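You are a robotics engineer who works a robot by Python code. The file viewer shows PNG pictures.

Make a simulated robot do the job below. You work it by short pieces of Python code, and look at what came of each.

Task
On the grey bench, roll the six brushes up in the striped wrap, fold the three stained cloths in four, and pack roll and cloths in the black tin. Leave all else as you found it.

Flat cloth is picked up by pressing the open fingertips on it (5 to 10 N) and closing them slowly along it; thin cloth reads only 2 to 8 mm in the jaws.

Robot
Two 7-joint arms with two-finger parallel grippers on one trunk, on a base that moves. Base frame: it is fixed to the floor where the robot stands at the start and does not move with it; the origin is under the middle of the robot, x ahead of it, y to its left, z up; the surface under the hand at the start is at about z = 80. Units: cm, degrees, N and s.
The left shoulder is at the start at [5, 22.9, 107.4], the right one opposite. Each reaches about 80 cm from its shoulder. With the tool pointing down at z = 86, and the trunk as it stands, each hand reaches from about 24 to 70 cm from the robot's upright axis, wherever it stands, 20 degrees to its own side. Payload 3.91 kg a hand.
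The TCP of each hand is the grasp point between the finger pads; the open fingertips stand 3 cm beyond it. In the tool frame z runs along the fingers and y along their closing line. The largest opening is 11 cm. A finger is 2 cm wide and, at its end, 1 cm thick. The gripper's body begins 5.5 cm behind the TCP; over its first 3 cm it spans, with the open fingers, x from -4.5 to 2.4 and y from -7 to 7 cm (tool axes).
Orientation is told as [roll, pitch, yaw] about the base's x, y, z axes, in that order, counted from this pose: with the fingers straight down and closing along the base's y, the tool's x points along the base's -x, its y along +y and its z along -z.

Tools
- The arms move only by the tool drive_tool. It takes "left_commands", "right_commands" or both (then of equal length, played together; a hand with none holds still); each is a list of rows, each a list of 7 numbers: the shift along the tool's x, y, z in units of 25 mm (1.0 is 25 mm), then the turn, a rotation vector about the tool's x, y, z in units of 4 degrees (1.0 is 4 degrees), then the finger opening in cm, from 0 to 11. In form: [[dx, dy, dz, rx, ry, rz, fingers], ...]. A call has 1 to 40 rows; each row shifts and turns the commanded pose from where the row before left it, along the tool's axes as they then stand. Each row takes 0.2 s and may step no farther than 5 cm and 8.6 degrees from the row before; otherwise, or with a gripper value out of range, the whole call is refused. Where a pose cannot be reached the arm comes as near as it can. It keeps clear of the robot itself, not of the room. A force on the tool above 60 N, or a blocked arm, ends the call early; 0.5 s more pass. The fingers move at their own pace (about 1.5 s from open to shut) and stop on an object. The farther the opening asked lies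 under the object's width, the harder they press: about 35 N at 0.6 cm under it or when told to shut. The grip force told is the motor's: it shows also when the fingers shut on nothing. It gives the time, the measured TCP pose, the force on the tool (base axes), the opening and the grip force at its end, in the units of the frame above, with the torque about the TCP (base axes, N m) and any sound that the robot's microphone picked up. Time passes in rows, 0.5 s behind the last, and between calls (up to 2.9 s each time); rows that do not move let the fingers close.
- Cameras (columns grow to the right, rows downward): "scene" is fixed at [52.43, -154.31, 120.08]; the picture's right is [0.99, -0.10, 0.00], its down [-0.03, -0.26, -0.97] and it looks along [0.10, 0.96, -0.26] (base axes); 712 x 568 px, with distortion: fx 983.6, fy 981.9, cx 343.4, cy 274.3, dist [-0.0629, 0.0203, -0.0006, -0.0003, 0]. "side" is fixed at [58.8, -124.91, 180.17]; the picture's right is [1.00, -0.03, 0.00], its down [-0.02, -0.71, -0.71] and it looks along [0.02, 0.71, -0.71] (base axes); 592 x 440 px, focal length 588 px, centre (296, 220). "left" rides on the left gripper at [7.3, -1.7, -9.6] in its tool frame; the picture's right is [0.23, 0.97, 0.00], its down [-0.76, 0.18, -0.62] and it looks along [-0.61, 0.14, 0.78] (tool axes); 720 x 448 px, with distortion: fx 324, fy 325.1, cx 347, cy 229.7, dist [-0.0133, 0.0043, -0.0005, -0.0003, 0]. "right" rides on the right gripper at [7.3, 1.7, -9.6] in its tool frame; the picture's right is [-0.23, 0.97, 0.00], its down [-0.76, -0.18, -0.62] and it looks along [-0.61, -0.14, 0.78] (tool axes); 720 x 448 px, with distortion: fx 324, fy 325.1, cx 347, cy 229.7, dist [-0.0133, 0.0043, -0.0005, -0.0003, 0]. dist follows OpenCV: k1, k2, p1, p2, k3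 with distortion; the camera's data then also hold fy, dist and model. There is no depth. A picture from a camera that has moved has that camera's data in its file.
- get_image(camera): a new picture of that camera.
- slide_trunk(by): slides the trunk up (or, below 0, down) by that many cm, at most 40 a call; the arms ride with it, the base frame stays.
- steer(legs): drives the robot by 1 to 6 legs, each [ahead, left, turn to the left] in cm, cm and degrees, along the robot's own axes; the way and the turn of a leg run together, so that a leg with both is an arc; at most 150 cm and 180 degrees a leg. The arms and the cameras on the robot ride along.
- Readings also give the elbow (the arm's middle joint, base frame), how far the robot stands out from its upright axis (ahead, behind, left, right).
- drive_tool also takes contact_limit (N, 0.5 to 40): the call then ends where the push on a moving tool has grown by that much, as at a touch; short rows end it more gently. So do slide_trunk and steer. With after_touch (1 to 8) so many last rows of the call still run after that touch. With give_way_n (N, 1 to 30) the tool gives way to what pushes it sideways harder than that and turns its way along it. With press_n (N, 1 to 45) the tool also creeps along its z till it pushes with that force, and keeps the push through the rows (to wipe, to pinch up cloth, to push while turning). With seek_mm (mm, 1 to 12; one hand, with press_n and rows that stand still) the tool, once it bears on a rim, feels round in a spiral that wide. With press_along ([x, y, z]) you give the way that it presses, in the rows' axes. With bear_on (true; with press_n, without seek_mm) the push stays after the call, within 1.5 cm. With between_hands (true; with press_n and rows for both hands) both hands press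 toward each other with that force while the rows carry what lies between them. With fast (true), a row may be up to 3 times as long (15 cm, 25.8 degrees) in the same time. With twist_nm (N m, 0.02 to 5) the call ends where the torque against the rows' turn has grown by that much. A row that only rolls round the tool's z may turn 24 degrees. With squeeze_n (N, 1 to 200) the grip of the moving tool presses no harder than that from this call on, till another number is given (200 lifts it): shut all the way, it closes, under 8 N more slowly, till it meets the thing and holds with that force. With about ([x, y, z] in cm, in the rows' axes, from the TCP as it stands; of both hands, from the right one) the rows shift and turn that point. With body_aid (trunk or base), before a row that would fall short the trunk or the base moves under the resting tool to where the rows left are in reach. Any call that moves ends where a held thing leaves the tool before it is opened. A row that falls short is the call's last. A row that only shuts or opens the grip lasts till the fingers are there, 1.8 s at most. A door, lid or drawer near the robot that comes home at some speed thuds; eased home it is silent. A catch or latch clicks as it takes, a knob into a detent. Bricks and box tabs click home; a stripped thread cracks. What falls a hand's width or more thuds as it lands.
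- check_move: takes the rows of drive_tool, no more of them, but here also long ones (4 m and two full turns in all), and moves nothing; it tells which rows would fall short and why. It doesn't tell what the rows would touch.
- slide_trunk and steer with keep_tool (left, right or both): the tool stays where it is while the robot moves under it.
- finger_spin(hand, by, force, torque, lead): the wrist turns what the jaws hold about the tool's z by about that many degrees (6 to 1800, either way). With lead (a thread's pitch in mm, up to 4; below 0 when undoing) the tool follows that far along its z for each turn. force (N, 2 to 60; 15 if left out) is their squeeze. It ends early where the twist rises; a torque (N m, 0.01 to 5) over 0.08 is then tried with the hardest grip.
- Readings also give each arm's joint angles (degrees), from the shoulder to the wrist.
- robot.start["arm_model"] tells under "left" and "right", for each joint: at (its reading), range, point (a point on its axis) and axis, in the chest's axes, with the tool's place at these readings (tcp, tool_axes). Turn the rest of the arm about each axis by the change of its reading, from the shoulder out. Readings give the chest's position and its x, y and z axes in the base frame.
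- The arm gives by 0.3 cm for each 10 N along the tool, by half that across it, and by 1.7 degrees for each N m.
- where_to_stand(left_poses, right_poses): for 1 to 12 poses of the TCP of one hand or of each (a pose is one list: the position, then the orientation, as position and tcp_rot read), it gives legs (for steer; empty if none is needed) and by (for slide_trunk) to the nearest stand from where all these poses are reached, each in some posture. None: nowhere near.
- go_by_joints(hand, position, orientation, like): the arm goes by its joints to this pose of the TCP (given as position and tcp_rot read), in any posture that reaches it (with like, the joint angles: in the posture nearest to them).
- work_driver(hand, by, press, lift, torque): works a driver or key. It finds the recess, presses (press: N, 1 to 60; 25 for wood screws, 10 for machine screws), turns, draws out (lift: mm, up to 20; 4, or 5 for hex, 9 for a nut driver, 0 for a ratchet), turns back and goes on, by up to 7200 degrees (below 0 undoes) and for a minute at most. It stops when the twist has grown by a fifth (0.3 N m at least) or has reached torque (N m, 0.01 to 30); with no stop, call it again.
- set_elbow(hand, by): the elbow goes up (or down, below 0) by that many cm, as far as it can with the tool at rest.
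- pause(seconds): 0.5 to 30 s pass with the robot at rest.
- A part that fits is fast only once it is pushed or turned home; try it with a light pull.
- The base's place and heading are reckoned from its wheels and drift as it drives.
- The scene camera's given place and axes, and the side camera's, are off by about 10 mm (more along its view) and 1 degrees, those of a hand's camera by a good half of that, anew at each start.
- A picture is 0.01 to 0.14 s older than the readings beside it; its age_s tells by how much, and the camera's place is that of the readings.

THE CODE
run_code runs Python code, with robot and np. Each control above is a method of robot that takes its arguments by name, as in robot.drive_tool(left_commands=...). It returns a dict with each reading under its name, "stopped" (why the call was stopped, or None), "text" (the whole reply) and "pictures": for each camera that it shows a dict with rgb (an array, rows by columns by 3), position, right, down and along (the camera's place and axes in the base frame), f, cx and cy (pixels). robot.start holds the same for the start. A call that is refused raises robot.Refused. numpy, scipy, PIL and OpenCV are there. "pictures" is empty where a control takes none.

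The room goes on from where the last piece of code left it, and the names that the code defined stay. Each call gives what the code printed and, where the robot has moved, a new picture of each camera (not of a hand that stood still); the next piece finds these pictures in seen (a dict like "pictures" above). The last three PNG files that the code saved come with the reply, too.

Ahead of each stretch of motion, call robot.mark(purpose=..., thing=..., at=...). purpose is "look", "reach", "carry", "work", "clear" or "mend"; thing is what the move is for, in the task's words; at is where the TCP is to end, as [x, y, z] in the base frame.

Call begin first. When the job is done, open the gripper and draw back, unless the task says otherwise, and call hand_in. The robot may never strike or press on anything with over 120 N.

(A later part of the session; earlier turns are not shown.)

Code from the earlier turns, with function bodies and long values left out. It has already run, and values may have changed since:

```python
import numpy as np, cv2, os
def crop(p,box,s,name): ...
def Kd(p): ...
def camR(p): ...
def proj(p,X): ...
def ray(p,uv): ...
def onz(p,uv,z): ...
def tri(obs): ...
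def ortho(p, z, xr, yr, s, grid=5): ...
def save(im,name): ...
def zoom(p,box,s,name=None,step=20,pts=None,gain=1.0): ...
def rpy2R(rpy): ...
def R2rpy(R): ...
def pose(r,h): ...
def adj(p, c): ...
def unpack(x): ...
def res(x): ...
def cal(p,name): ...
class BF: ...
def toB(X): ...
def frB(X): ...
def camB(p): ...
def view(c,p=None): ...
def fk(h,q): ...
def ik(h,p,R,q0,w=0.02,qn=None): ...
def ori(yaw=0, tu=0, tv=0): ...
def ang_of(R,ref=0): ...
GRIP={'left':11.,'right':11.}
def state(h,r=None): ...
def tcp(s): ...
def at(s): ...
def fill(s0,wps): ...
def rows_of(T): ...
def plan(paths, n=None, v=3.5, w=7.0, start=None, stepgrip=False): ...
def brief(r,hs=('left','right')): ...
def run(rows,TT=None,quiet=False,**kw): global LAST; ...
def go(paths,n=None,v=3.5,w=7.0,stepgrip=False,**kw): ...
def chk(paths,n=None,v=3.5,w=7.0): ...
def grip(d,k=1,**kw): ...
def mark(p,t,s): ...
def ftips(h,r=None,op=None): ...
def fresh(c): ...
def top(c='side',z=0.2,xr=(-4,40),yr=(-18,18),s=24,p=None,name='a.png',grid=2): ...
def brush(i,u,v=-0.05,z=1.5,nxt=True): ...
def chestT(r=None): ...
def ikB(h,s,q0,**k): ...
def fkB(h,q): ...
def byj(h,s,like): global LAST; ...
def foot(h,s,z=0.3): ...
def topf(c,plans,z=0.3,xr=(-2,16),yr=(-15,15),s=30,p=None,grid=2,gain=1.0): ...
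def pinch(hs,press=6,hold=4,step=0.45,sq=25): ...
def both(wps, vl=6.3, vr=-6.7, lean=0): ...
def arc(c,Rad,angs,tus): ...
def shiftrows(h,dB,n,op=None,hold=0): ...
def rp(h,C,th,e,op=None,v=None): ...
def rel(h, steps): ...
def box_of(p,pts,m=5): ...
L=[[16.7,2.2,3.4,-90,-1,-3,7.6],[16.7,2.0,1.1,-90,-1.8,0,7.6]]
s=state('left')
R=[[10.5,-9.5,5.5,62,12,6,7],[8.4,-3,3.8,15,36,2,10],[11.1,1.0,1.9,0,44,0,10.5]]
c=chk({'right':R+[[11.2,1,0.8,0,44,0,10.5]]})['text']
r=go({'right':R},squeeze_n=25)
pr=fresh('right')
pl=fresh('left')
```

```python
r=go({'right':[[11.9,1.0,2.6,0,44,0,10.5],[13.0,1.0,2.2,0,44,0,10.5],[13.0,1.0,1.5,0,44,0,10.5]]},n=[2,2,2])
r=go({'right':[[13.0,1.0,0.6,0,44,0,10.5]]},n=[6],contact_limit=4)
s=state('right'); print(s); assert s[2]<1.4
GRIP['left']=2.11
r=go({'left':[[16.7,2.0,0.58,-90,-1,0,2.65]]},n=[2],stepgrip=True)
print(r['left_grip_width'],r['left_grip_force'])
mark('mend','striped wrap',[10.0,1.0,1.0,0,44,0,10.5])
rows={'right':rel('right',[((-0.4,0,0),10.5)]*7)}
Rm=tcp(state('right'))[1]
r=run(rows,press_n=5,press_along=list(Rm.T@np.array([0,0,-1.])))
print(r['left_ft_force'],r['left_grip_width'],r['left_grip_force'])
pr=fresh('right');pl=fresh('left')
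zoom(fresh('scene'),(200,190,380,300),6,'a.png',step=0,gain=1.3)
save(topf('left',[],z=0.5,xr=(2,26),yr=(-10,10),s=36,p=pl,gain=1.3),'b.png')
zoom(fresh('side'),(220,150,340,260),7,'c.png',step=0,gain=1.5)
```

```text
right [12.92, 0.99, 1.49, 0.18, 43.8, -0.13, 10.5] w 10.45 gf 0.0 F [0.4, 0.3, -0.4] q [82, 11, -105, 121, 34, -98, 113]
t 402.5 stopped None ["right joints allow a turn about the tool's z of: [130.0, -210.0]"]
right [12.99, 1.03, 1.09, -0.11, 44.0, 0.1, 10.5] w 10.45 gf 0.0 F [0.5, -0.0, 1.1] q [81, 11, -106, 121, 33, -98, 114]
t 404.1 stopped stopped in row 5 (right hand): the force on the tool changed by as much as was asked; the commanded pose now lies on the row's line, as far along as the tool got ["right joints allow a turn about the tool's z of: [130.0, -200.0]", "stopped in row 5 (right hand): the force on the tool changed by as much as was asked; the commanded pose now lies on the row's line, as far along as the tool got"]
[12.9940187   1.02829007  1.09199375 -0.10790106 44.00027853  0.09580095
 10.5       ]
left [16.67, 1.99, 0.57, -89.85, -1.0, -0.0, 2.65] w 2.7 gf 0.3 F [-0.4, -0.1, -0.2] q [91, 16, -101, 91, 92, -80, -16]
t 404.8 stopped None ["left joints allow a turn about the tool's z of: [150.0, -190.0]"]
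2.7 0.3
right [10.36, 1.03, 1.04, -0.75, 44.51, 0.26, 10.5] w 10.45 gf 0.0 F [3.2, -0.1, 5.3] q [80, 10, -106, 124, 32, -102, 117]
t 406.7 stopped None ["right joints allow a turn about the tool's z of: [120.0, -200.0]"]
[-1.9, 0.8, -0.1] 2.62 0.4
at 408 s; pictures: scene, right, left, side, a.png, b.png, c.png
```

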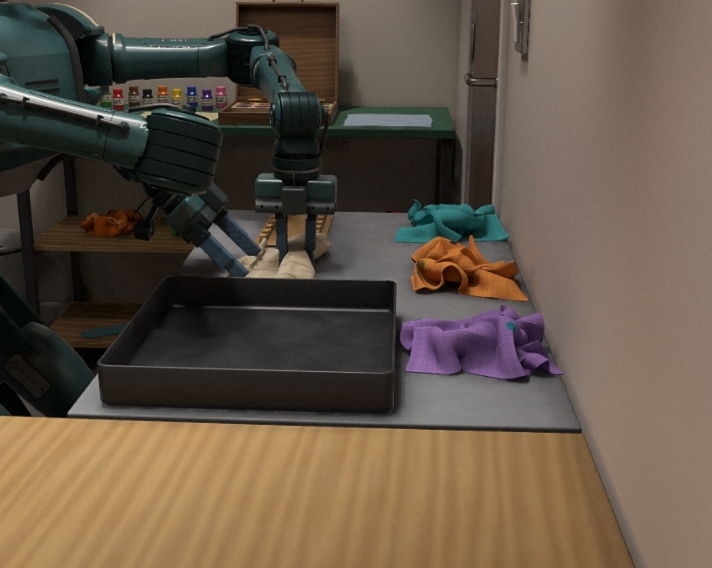

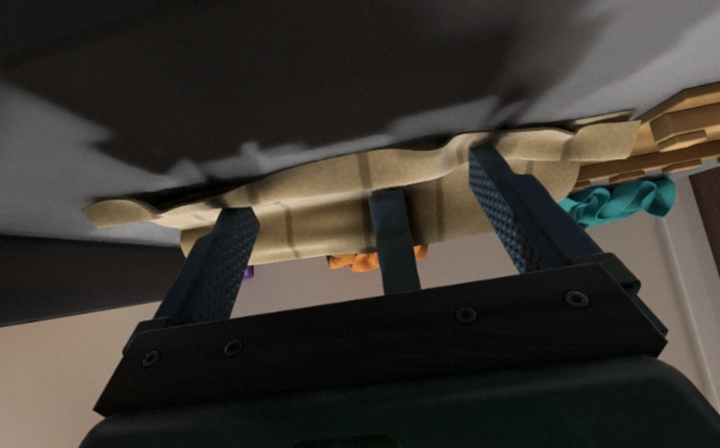

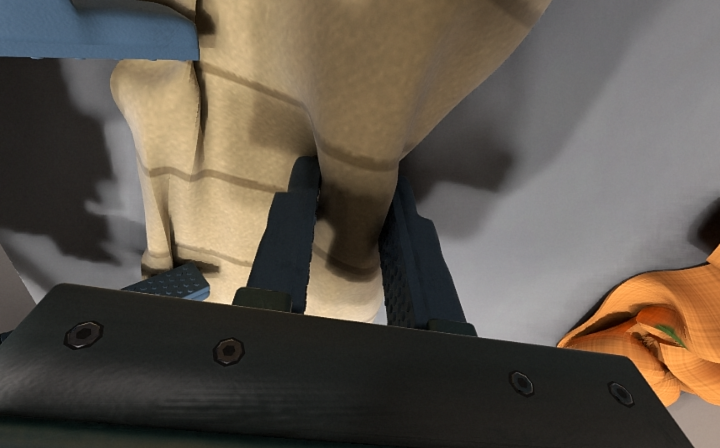

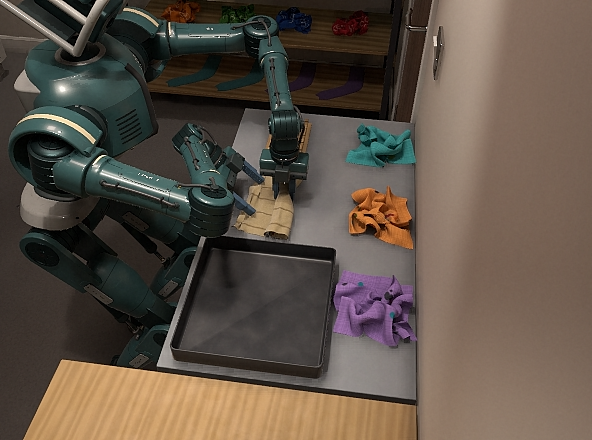

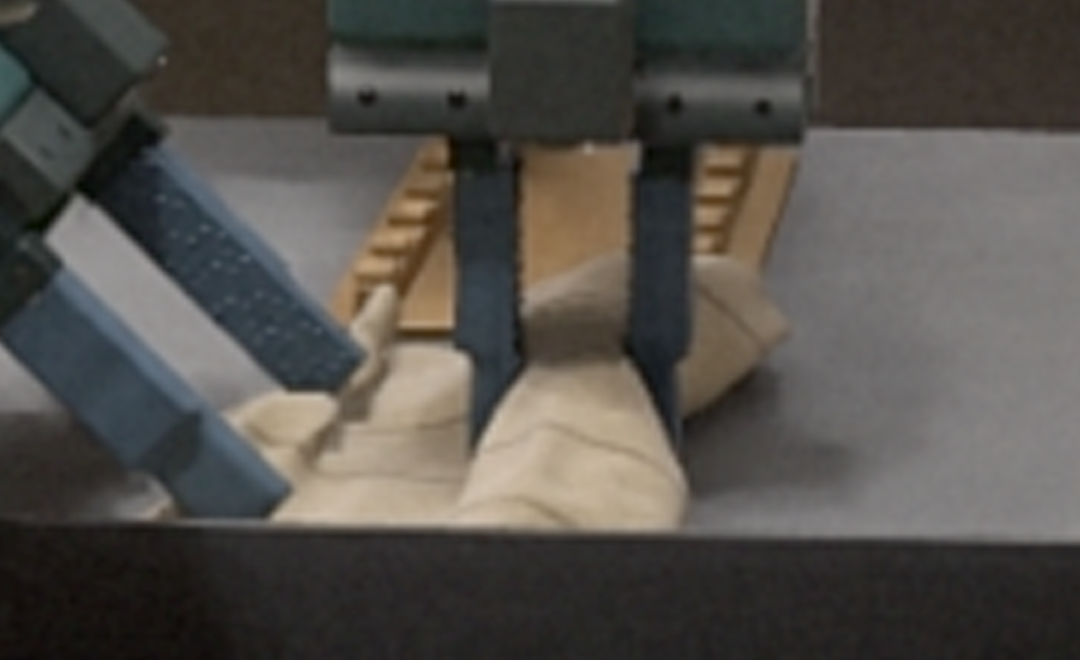

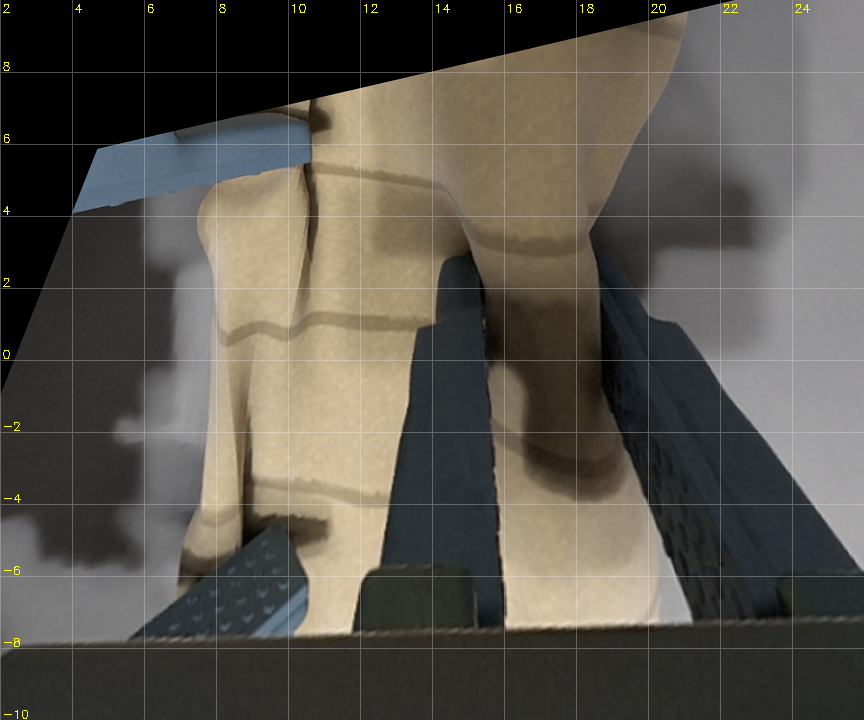

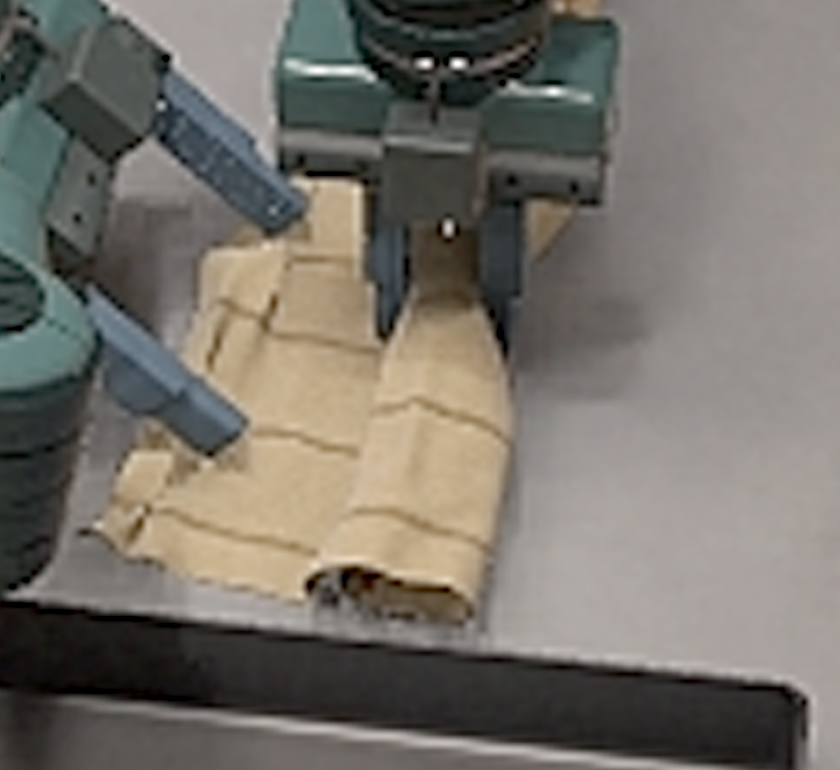

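```python
mark('reach','roll',[16.7,2.0,0.36,-90,-1.8,0,0])
L=[[16.7,2.0,0.45,-90,-1.8,0,2.65],[16.7,2.0,0.34,-90,-1.8,0,2.65]]
R=[[10.2,1.0,2.0,0,43,0,10.5],[9.6,0.6,3.2,0,42,0,10.5]]
r=go({'left':L,'right':R},n=[2,2])
r=grip({'left':0},k=1,squeeze_n=11)
print(r['left_grip_width'],r['left_grip_force'],r['left_ft_force'])
mark('clear','striped wrap',[10,-12,8,90,5,8,4])
R=[[8.4,-3.5,4.6,18,34,2,9],[10,-12,8,80,6,8,4]]
r=go({'right':R},squeeze_n=25)
print(r['left_grip_width'],r['left_grip_force'],r['left_ft_force'])
pr=fresh('right');pl=fresh('left')
zoom(fresh('scene'),(200,190,380,300),6,'a.png',step=0,gain=1.3)
zoom(pr,(150,120,450,340),4,'b.png',step=0,gain=1.6)
zoom(fresh('side'),(220,150,340,260),7,'c.png',step=0,gain=1.5)
```

```text
left [16.72, 1.99, 0.4, -89.85, -1.6, -0.0, 2.65] w 2.62 gf 0.1 F [-0.7, -0.1, 0.3] q [91, 16, -101, 90, 92, -80, -17]
right [9.41, 0.61, 2.92, 0.64, 41.5, -0.14, 10.5] w 10.45 gf 0.0 F [0.4, 0.4, -0.4] q [81, 10, -102, 127, 38, -104, 114]
t 409.0 stopped None ["left joints allow a turn about the tool's z of: [150.0, -190.0]", "right joints allow a turn about the tool's z of: [80.0, -240.0]"]
left [16.7, 1.99, 0.41, -90.35, -1.6, 0.01, 0.0] w 2.16 gf 9.4 F [-0.7, 0.2, 0.4] q [91, 16, -101, 90, 92, -80, -17]
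t 409.8 stopped None ["left joints allow a turn about the tool's z of: [150.0, -190.0]"]
2.16 9.4 [-0.7, 0.3, 0.4]
right [9.97, -12.04, 8.11, 79.98, 5.93, 8.03, 4.0] w 3.97 gf 0.0 F [0.0, 0.4, -0.3] q [98, 47, -95, 125, 91, -79, -2]
t 413.2 stopped None ["right joints allow a turn about the tool's z of: [170.0, -170.0]"]
2.16 9.2 [-0.7, 0.1, 0.4]
at 413 s; pictures: scene, right, left, side, a.png, b.png, c.png
```

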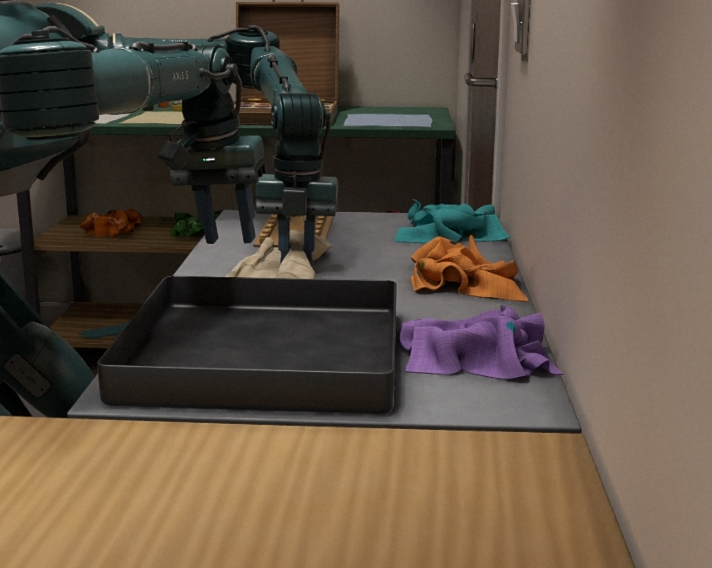

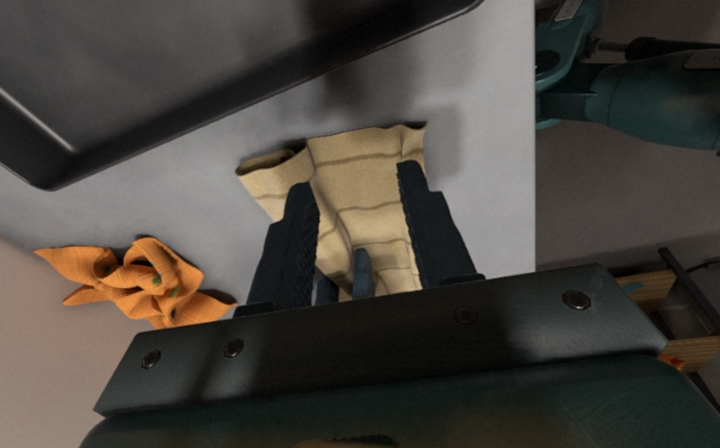

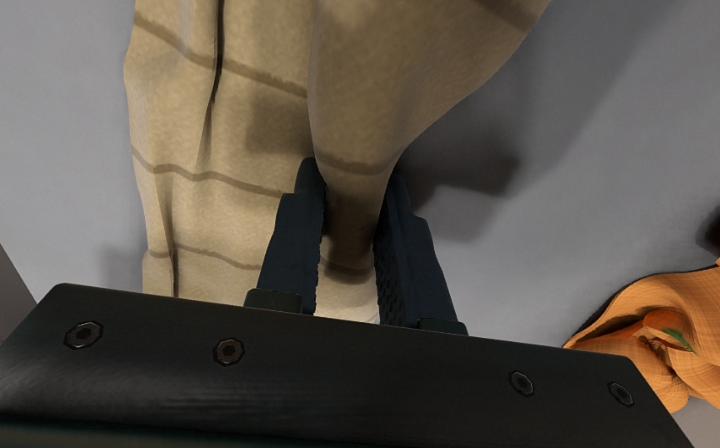

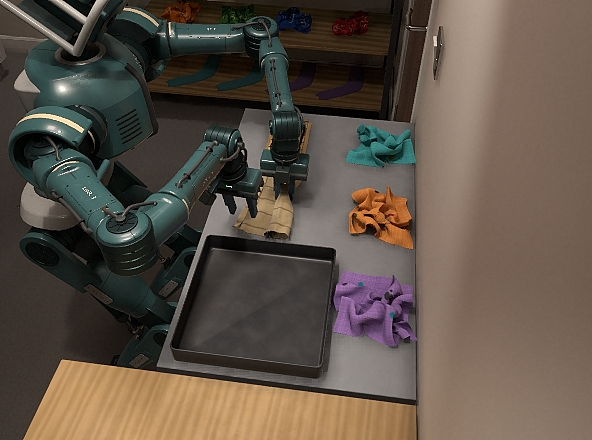

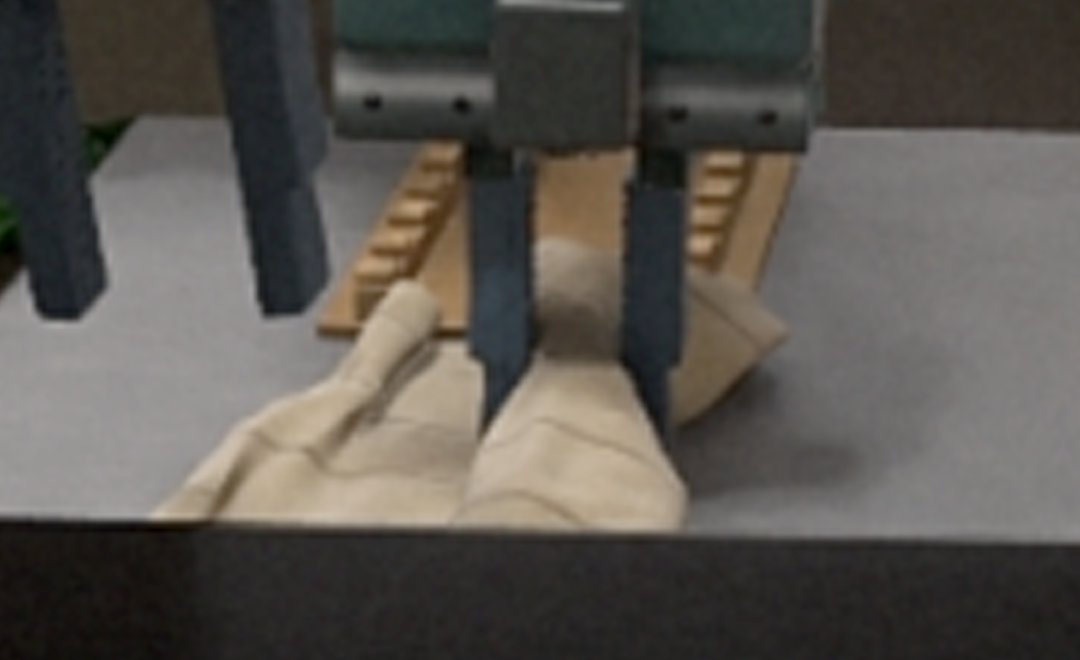

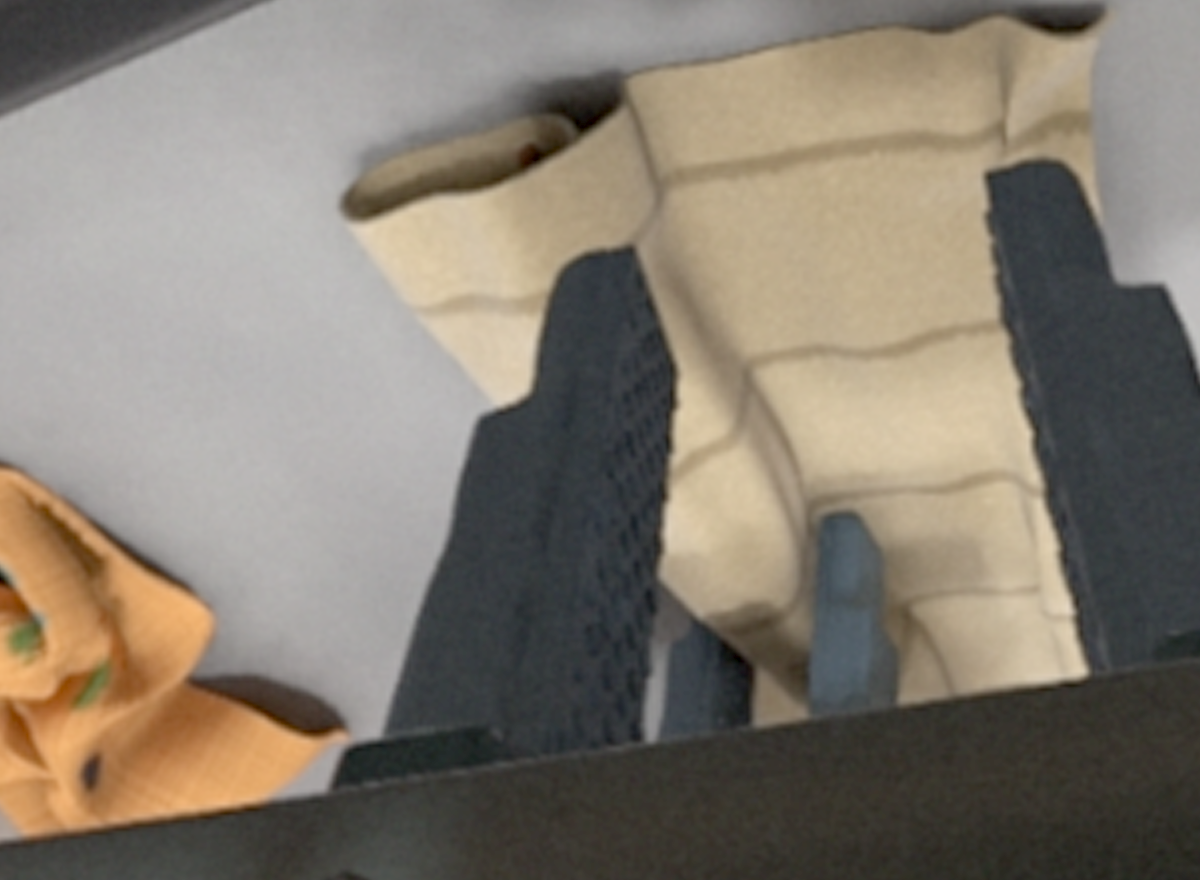

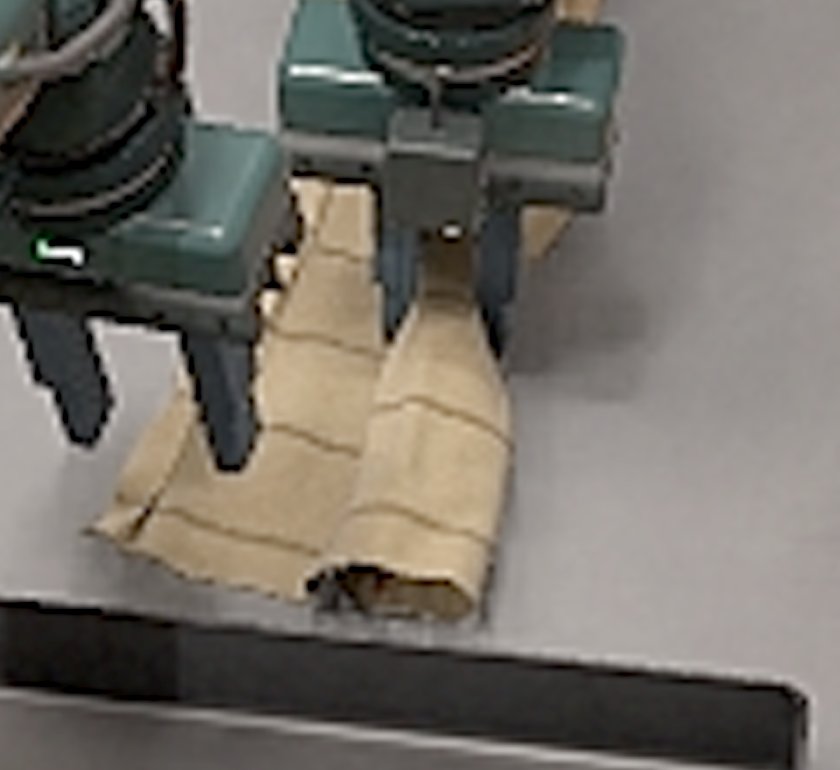

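```python
mark('carry','roll',[16.9,1.6,3.6,-90,-2,0,0])
r=go({'left':[[16.7,1.9,1.2,-90,-1.8,0,0],[17.0,1.6,3.6,-90,-2,0,0]]},n=[4,5])
print(r['left_grip_width'],r['left_grip_force'],r['left_ft_force'],r['left_wrist_torque'])
pr=fresh('right');pl=fresh('left')
zoom(fresh('scene'),(200,170,380,290),6,'a.png',step=0,gain=1.3)
zoom(pr,(150,120,450,340),4,'b.png',step=0,gain=1.6)
zoom(fresh('side'),(220,140,340,250),7,'c.png',step=0,gain=1.5)
```

```text
left [16.99, 1.63, 3.55, -89.85, -2.1, -0.01, 0.0] w 2.16 gf 8.1 F [-0.5, -0.2, -0.7] q [93, 16, -98, 89, 95, -83, -17]
t 415.3 stopped None ["left joints allow a turn about the tool's z of: [150.0, -190.0]"]
2.16 8.1 [-0.5, -0.1, -0.7] [0.02, -0.06, -0.01]
at 415 s; pictures: scene, left, side, a.png, b.png, c.png
```

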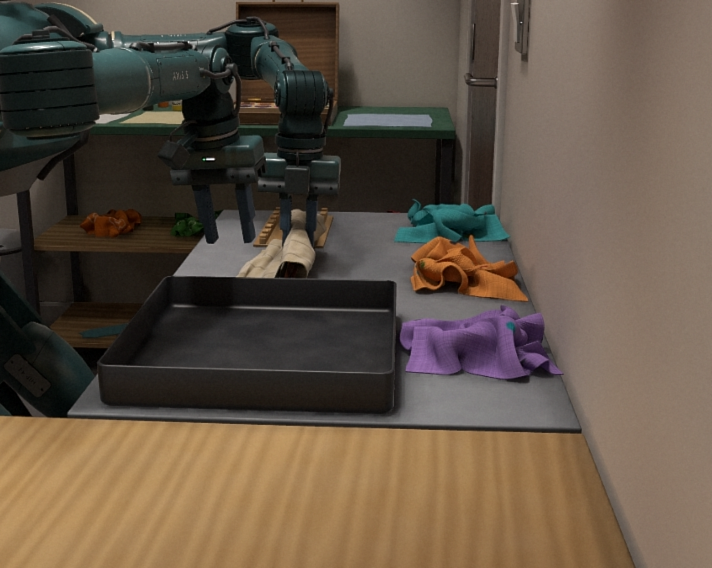

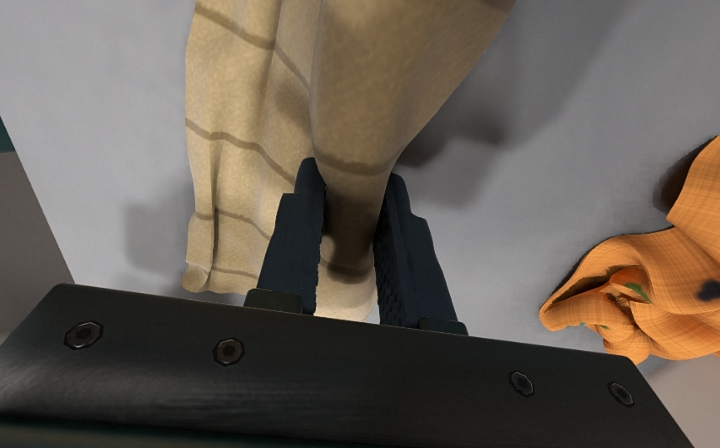

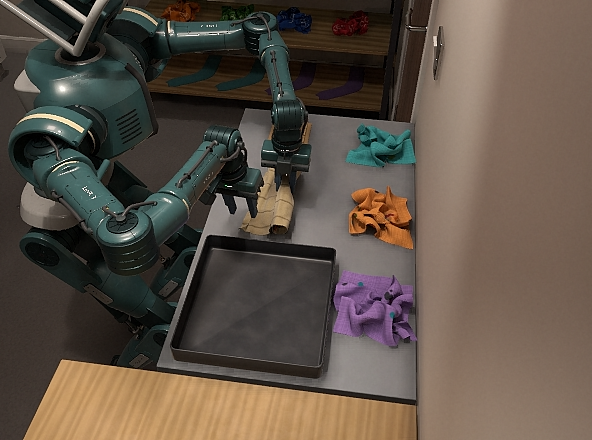

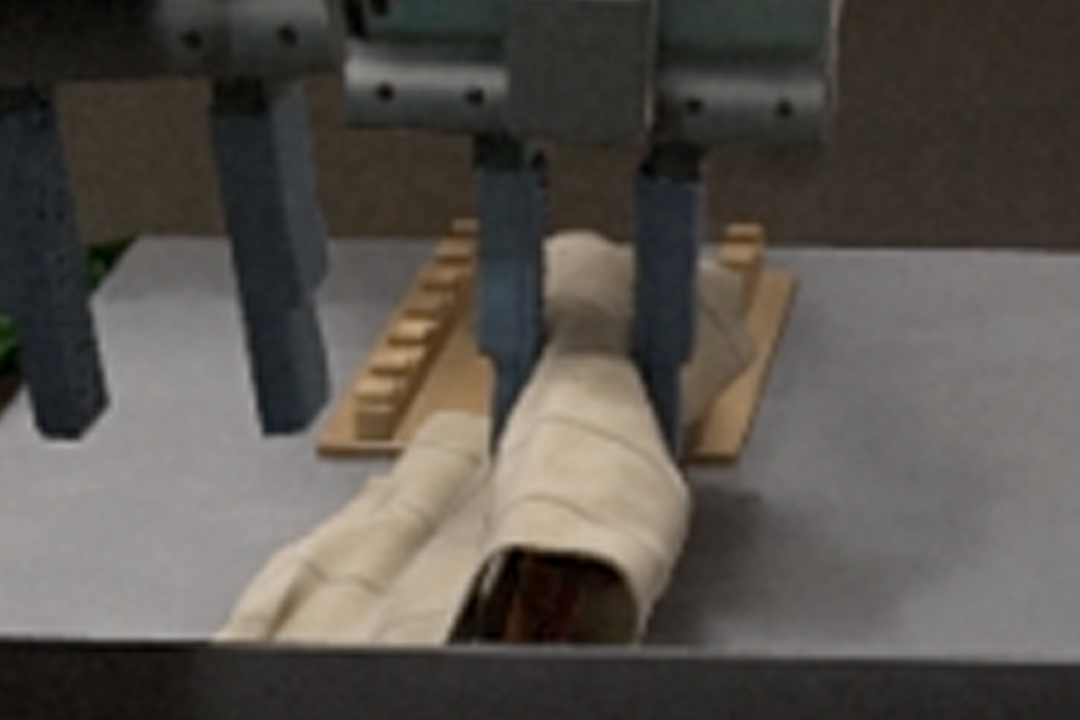

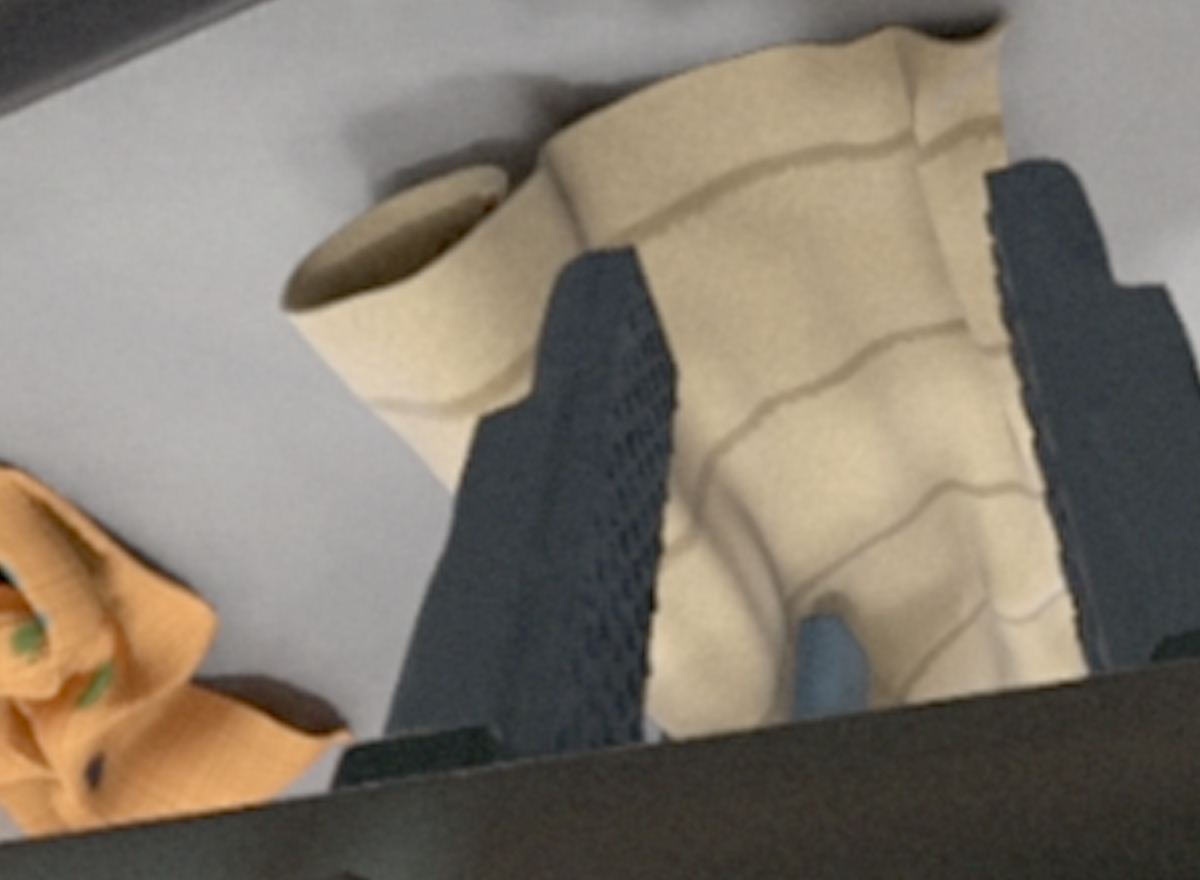

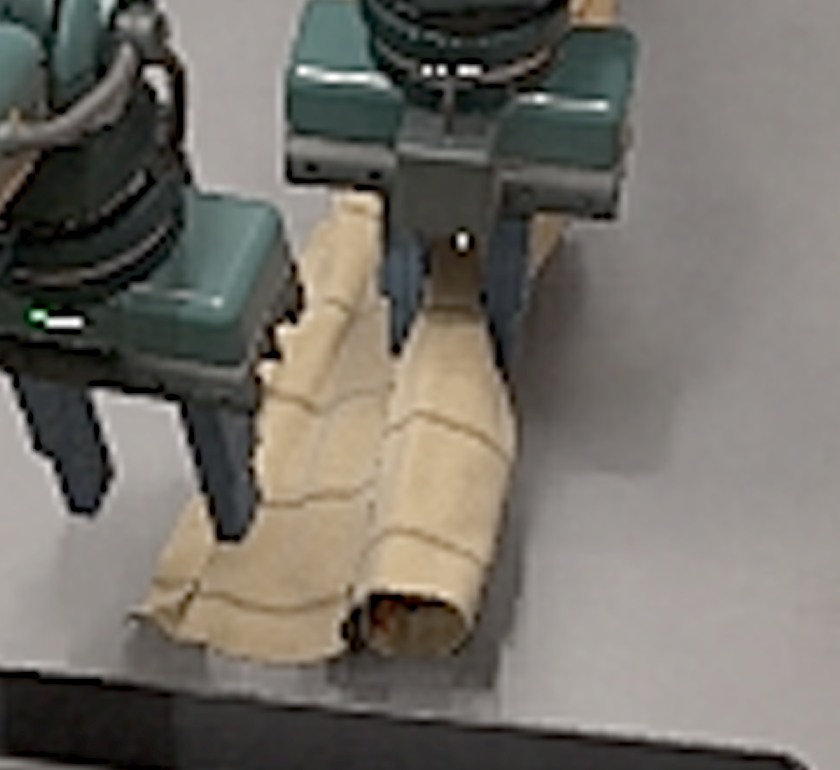

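```python
mark('carry','roll',[29.5,26,8.8,-90,20,0,0])
L=[[20,1.6,7.2,-90,2,0,0],[26.5,6,9.0,-90,10,0,0],[29.3,17,9.2,-90,17,0,0],[29.5,26,8.8,-90,20,0,0]]
c=chk({'left':L})['text']; print(c)
assert 'every row is in reach' in c
r=go({'left':L},n=[4,4,5,5])
print(r['left_grip_width'],r['left_grip_force'],r['left_ft_force'],r['left_wrist_torque'])
pr=fresh('right');pl=fresh('left')
zoom(fresh('scene'),(300,120,460,260),6,'a.png',step=0,gain=1.3)
zoom(fresh('side'),(280,70,420,200),7,'c.png',step=0,gain=1.5)
```

```text
14 rows: every row is in reach
every row is in reach
left [29.55, 25.99, 8.73, -90.02, 20.1, 0.21, 0.0] w 1.81 gf 9.5 F [-0.2, -0.4, -0.4] q [100, 48, -101, 92, 82, -72, -44]
t 419.5 stopped None ["left joints allow a turn about the tool's z of: [120.0, -220.0]"]
1.81 9.5 [-0.3, -0.4, -0.4] [0.05, -0.02, 0.01]
at 420 s; pictures: scene, left, side, a.png, c.png
```

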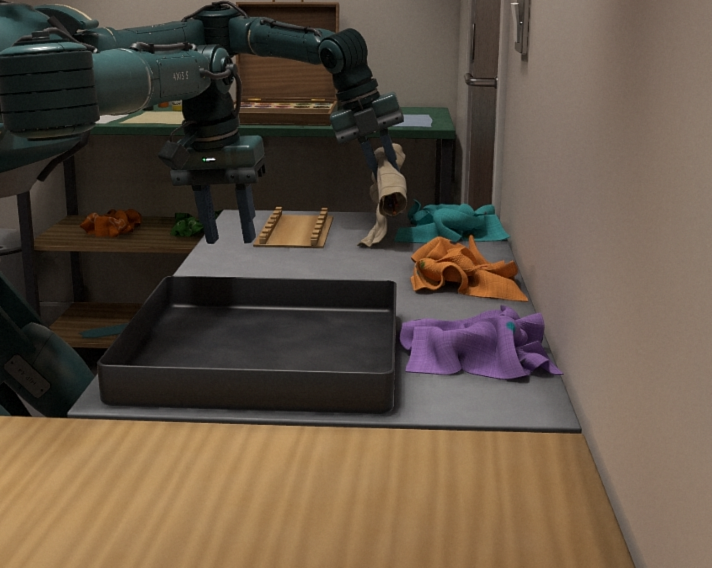

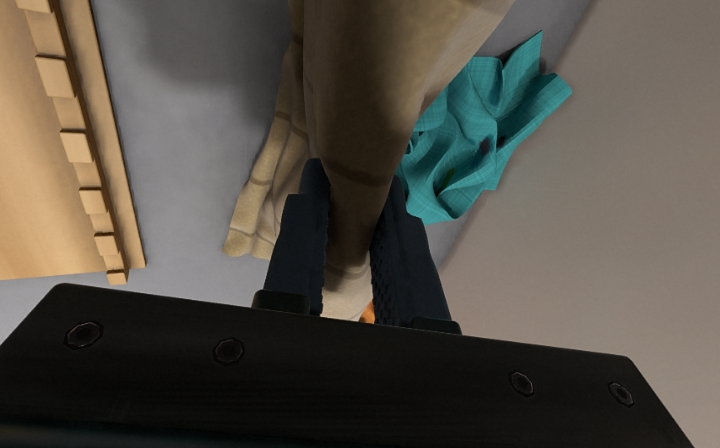

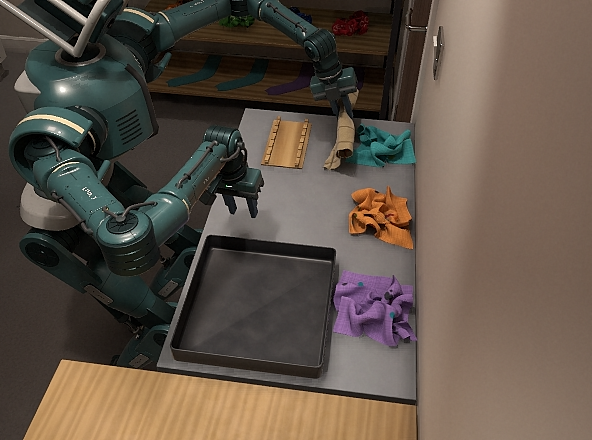

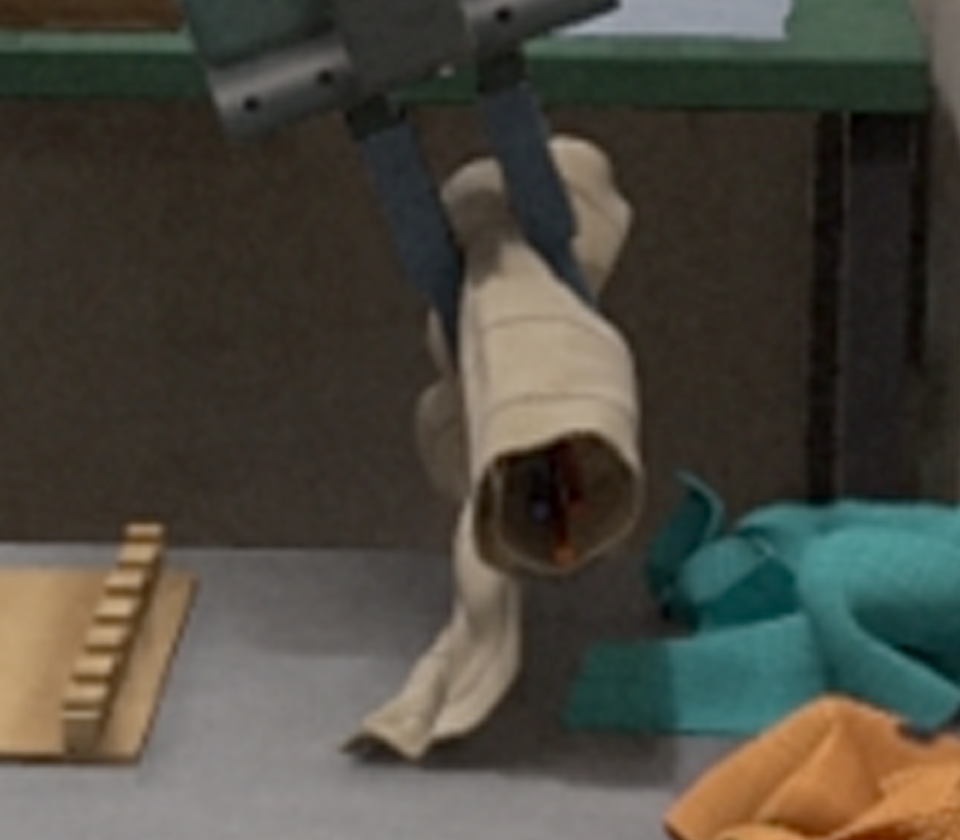

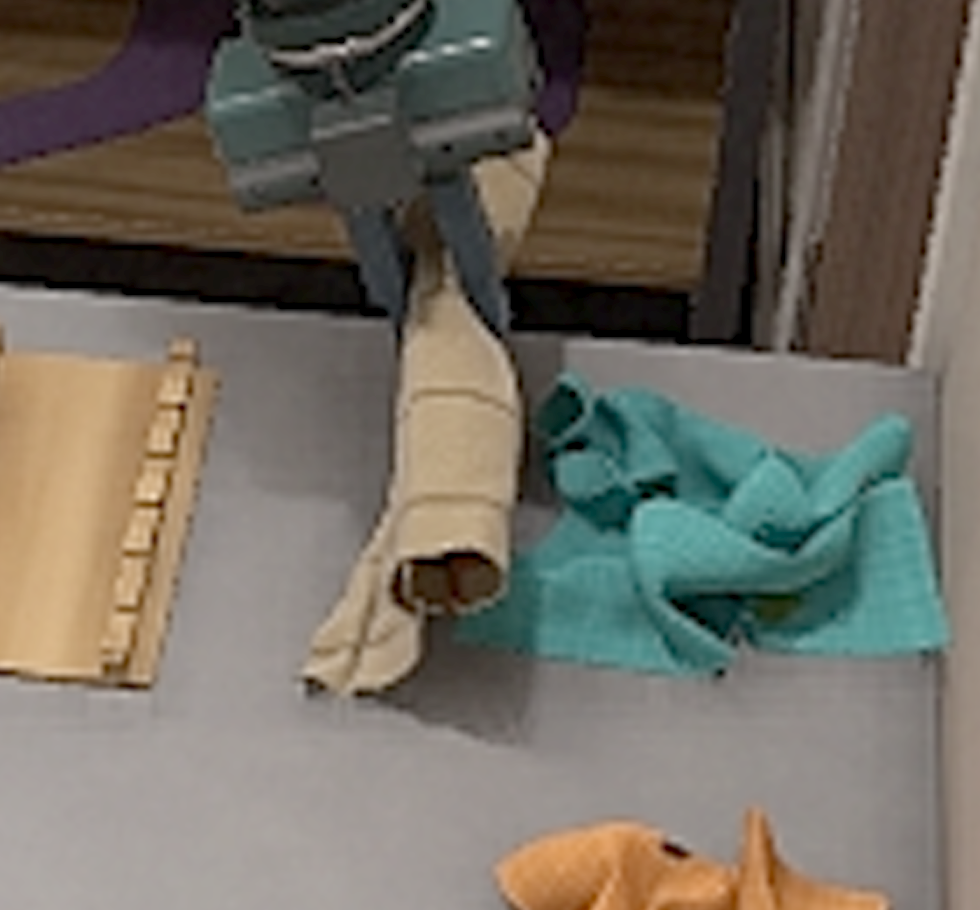

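```python
ps=fresh('side');pc=fresh('scene');pl=fresh('left')
for nm,a,b in [('end centre',(393.3,203.3),(344.3,152.9)),('end top',(393,192.3),(344.5,148.8)),('far end top',(396.7,143.3),(357,89.3)),('tail corner',(357.3,244.7),(323.3,167)),('teal corner',(394.3,240.8),(344.5,160.7))]:
    print(nm,tri([(pc,a),(ps,b)]))
zoom(pc,(350,135,420,255),10,'a.png',step=0,gain=1.7)
zoom(pl,(200,0,480,300),3.4,'b.png',step=0,gain=1.7)
```

```text
end centre (array([30.5279398 , 12.78875914,  7.59398421]), [array([-0.1, -0. ]), array([0.1, 0. ])])
end top (array([30.48769981, 12.08756826,  9.44355984]), [array([ 0., -0.]), array([-0., -0.])])
far end top (array([31.30088372, 32.79357965, 13.41058759]), [array([3.3, 0.1]), array([-2.1, -0.2])])
tail corner (array([25.14951146, 15.19490984,  0.32857125]), [array([0.8, 0. ]), array([-0.5, -0.1])])
teal corner (array([30.64993052, 18.88609444,  0.08268109]), [array([-0.6, -0.1]), array([0.3, 0. ])])
at 420 s; pictures: a.png, b.png
```

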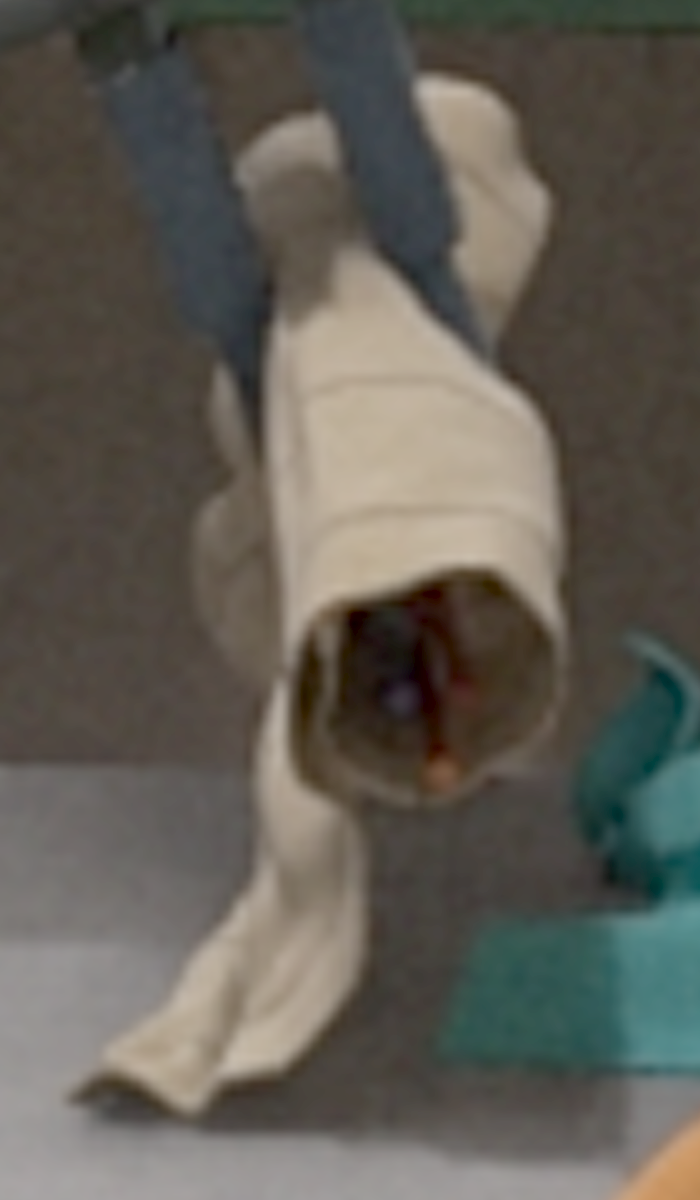

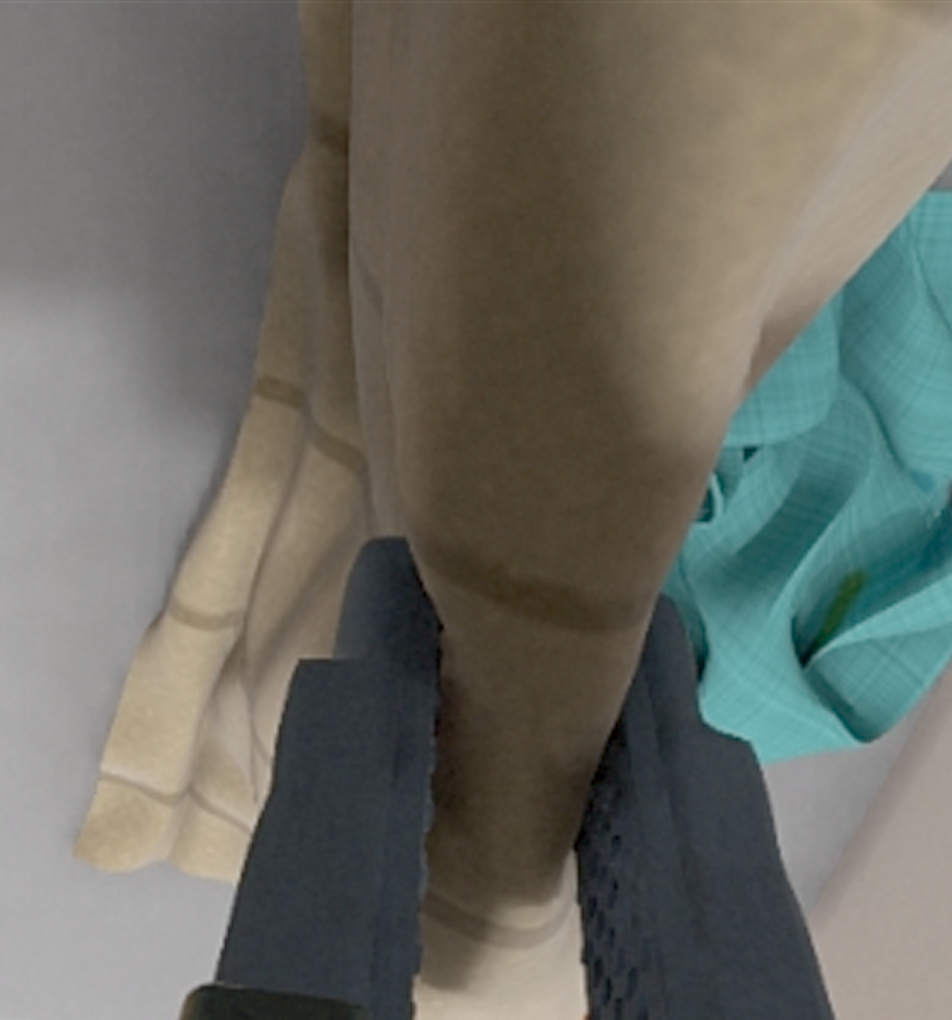

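```python
mark('work','roll',[24.4,27.2,1.0,-90,0,-4,0])
L=[[29.6,26.3,7.6,-90,23,-4,0],[27.6,26.7,6.1,-90,20,-5,0],[25.2,27.1,3.9,-90,12,-6,0],[24.3,27.2,2.6,-90,6,-6,0]]
r=go({'left':L},n=[3,3,4,3])
print(r['left_grip_width'],r['left_grip_force'],r['left_ft_force'],r['left_wrist_torque'])
pl=fresh('left')
zoom(fresh('scene'),(310,160,430,260),8,'a.png',step=0,gain=1.4)
zoom(fresh('side'),(280,90,400,200),8,'c.png',step=0,gain=1.5)
```

```text
left [24.3, 27.15, 2.61, -90.03, 5.66, -6.23, 0.0] w 1.81 gf 8.8 F [-0.3, -0.1, -0.4] q [93, 52, -101, 90, 94, -74, -53]
t 423.0 stopped None ["left joints allow a turn about the tool's z of: [120.0, -220.0]"]
1.81 8.8 [-0.3, -0.1, -0.4] [0.02, -0.04, -0.01]
at 423 s; pictures: scene, left, side, a.png, c.png
```

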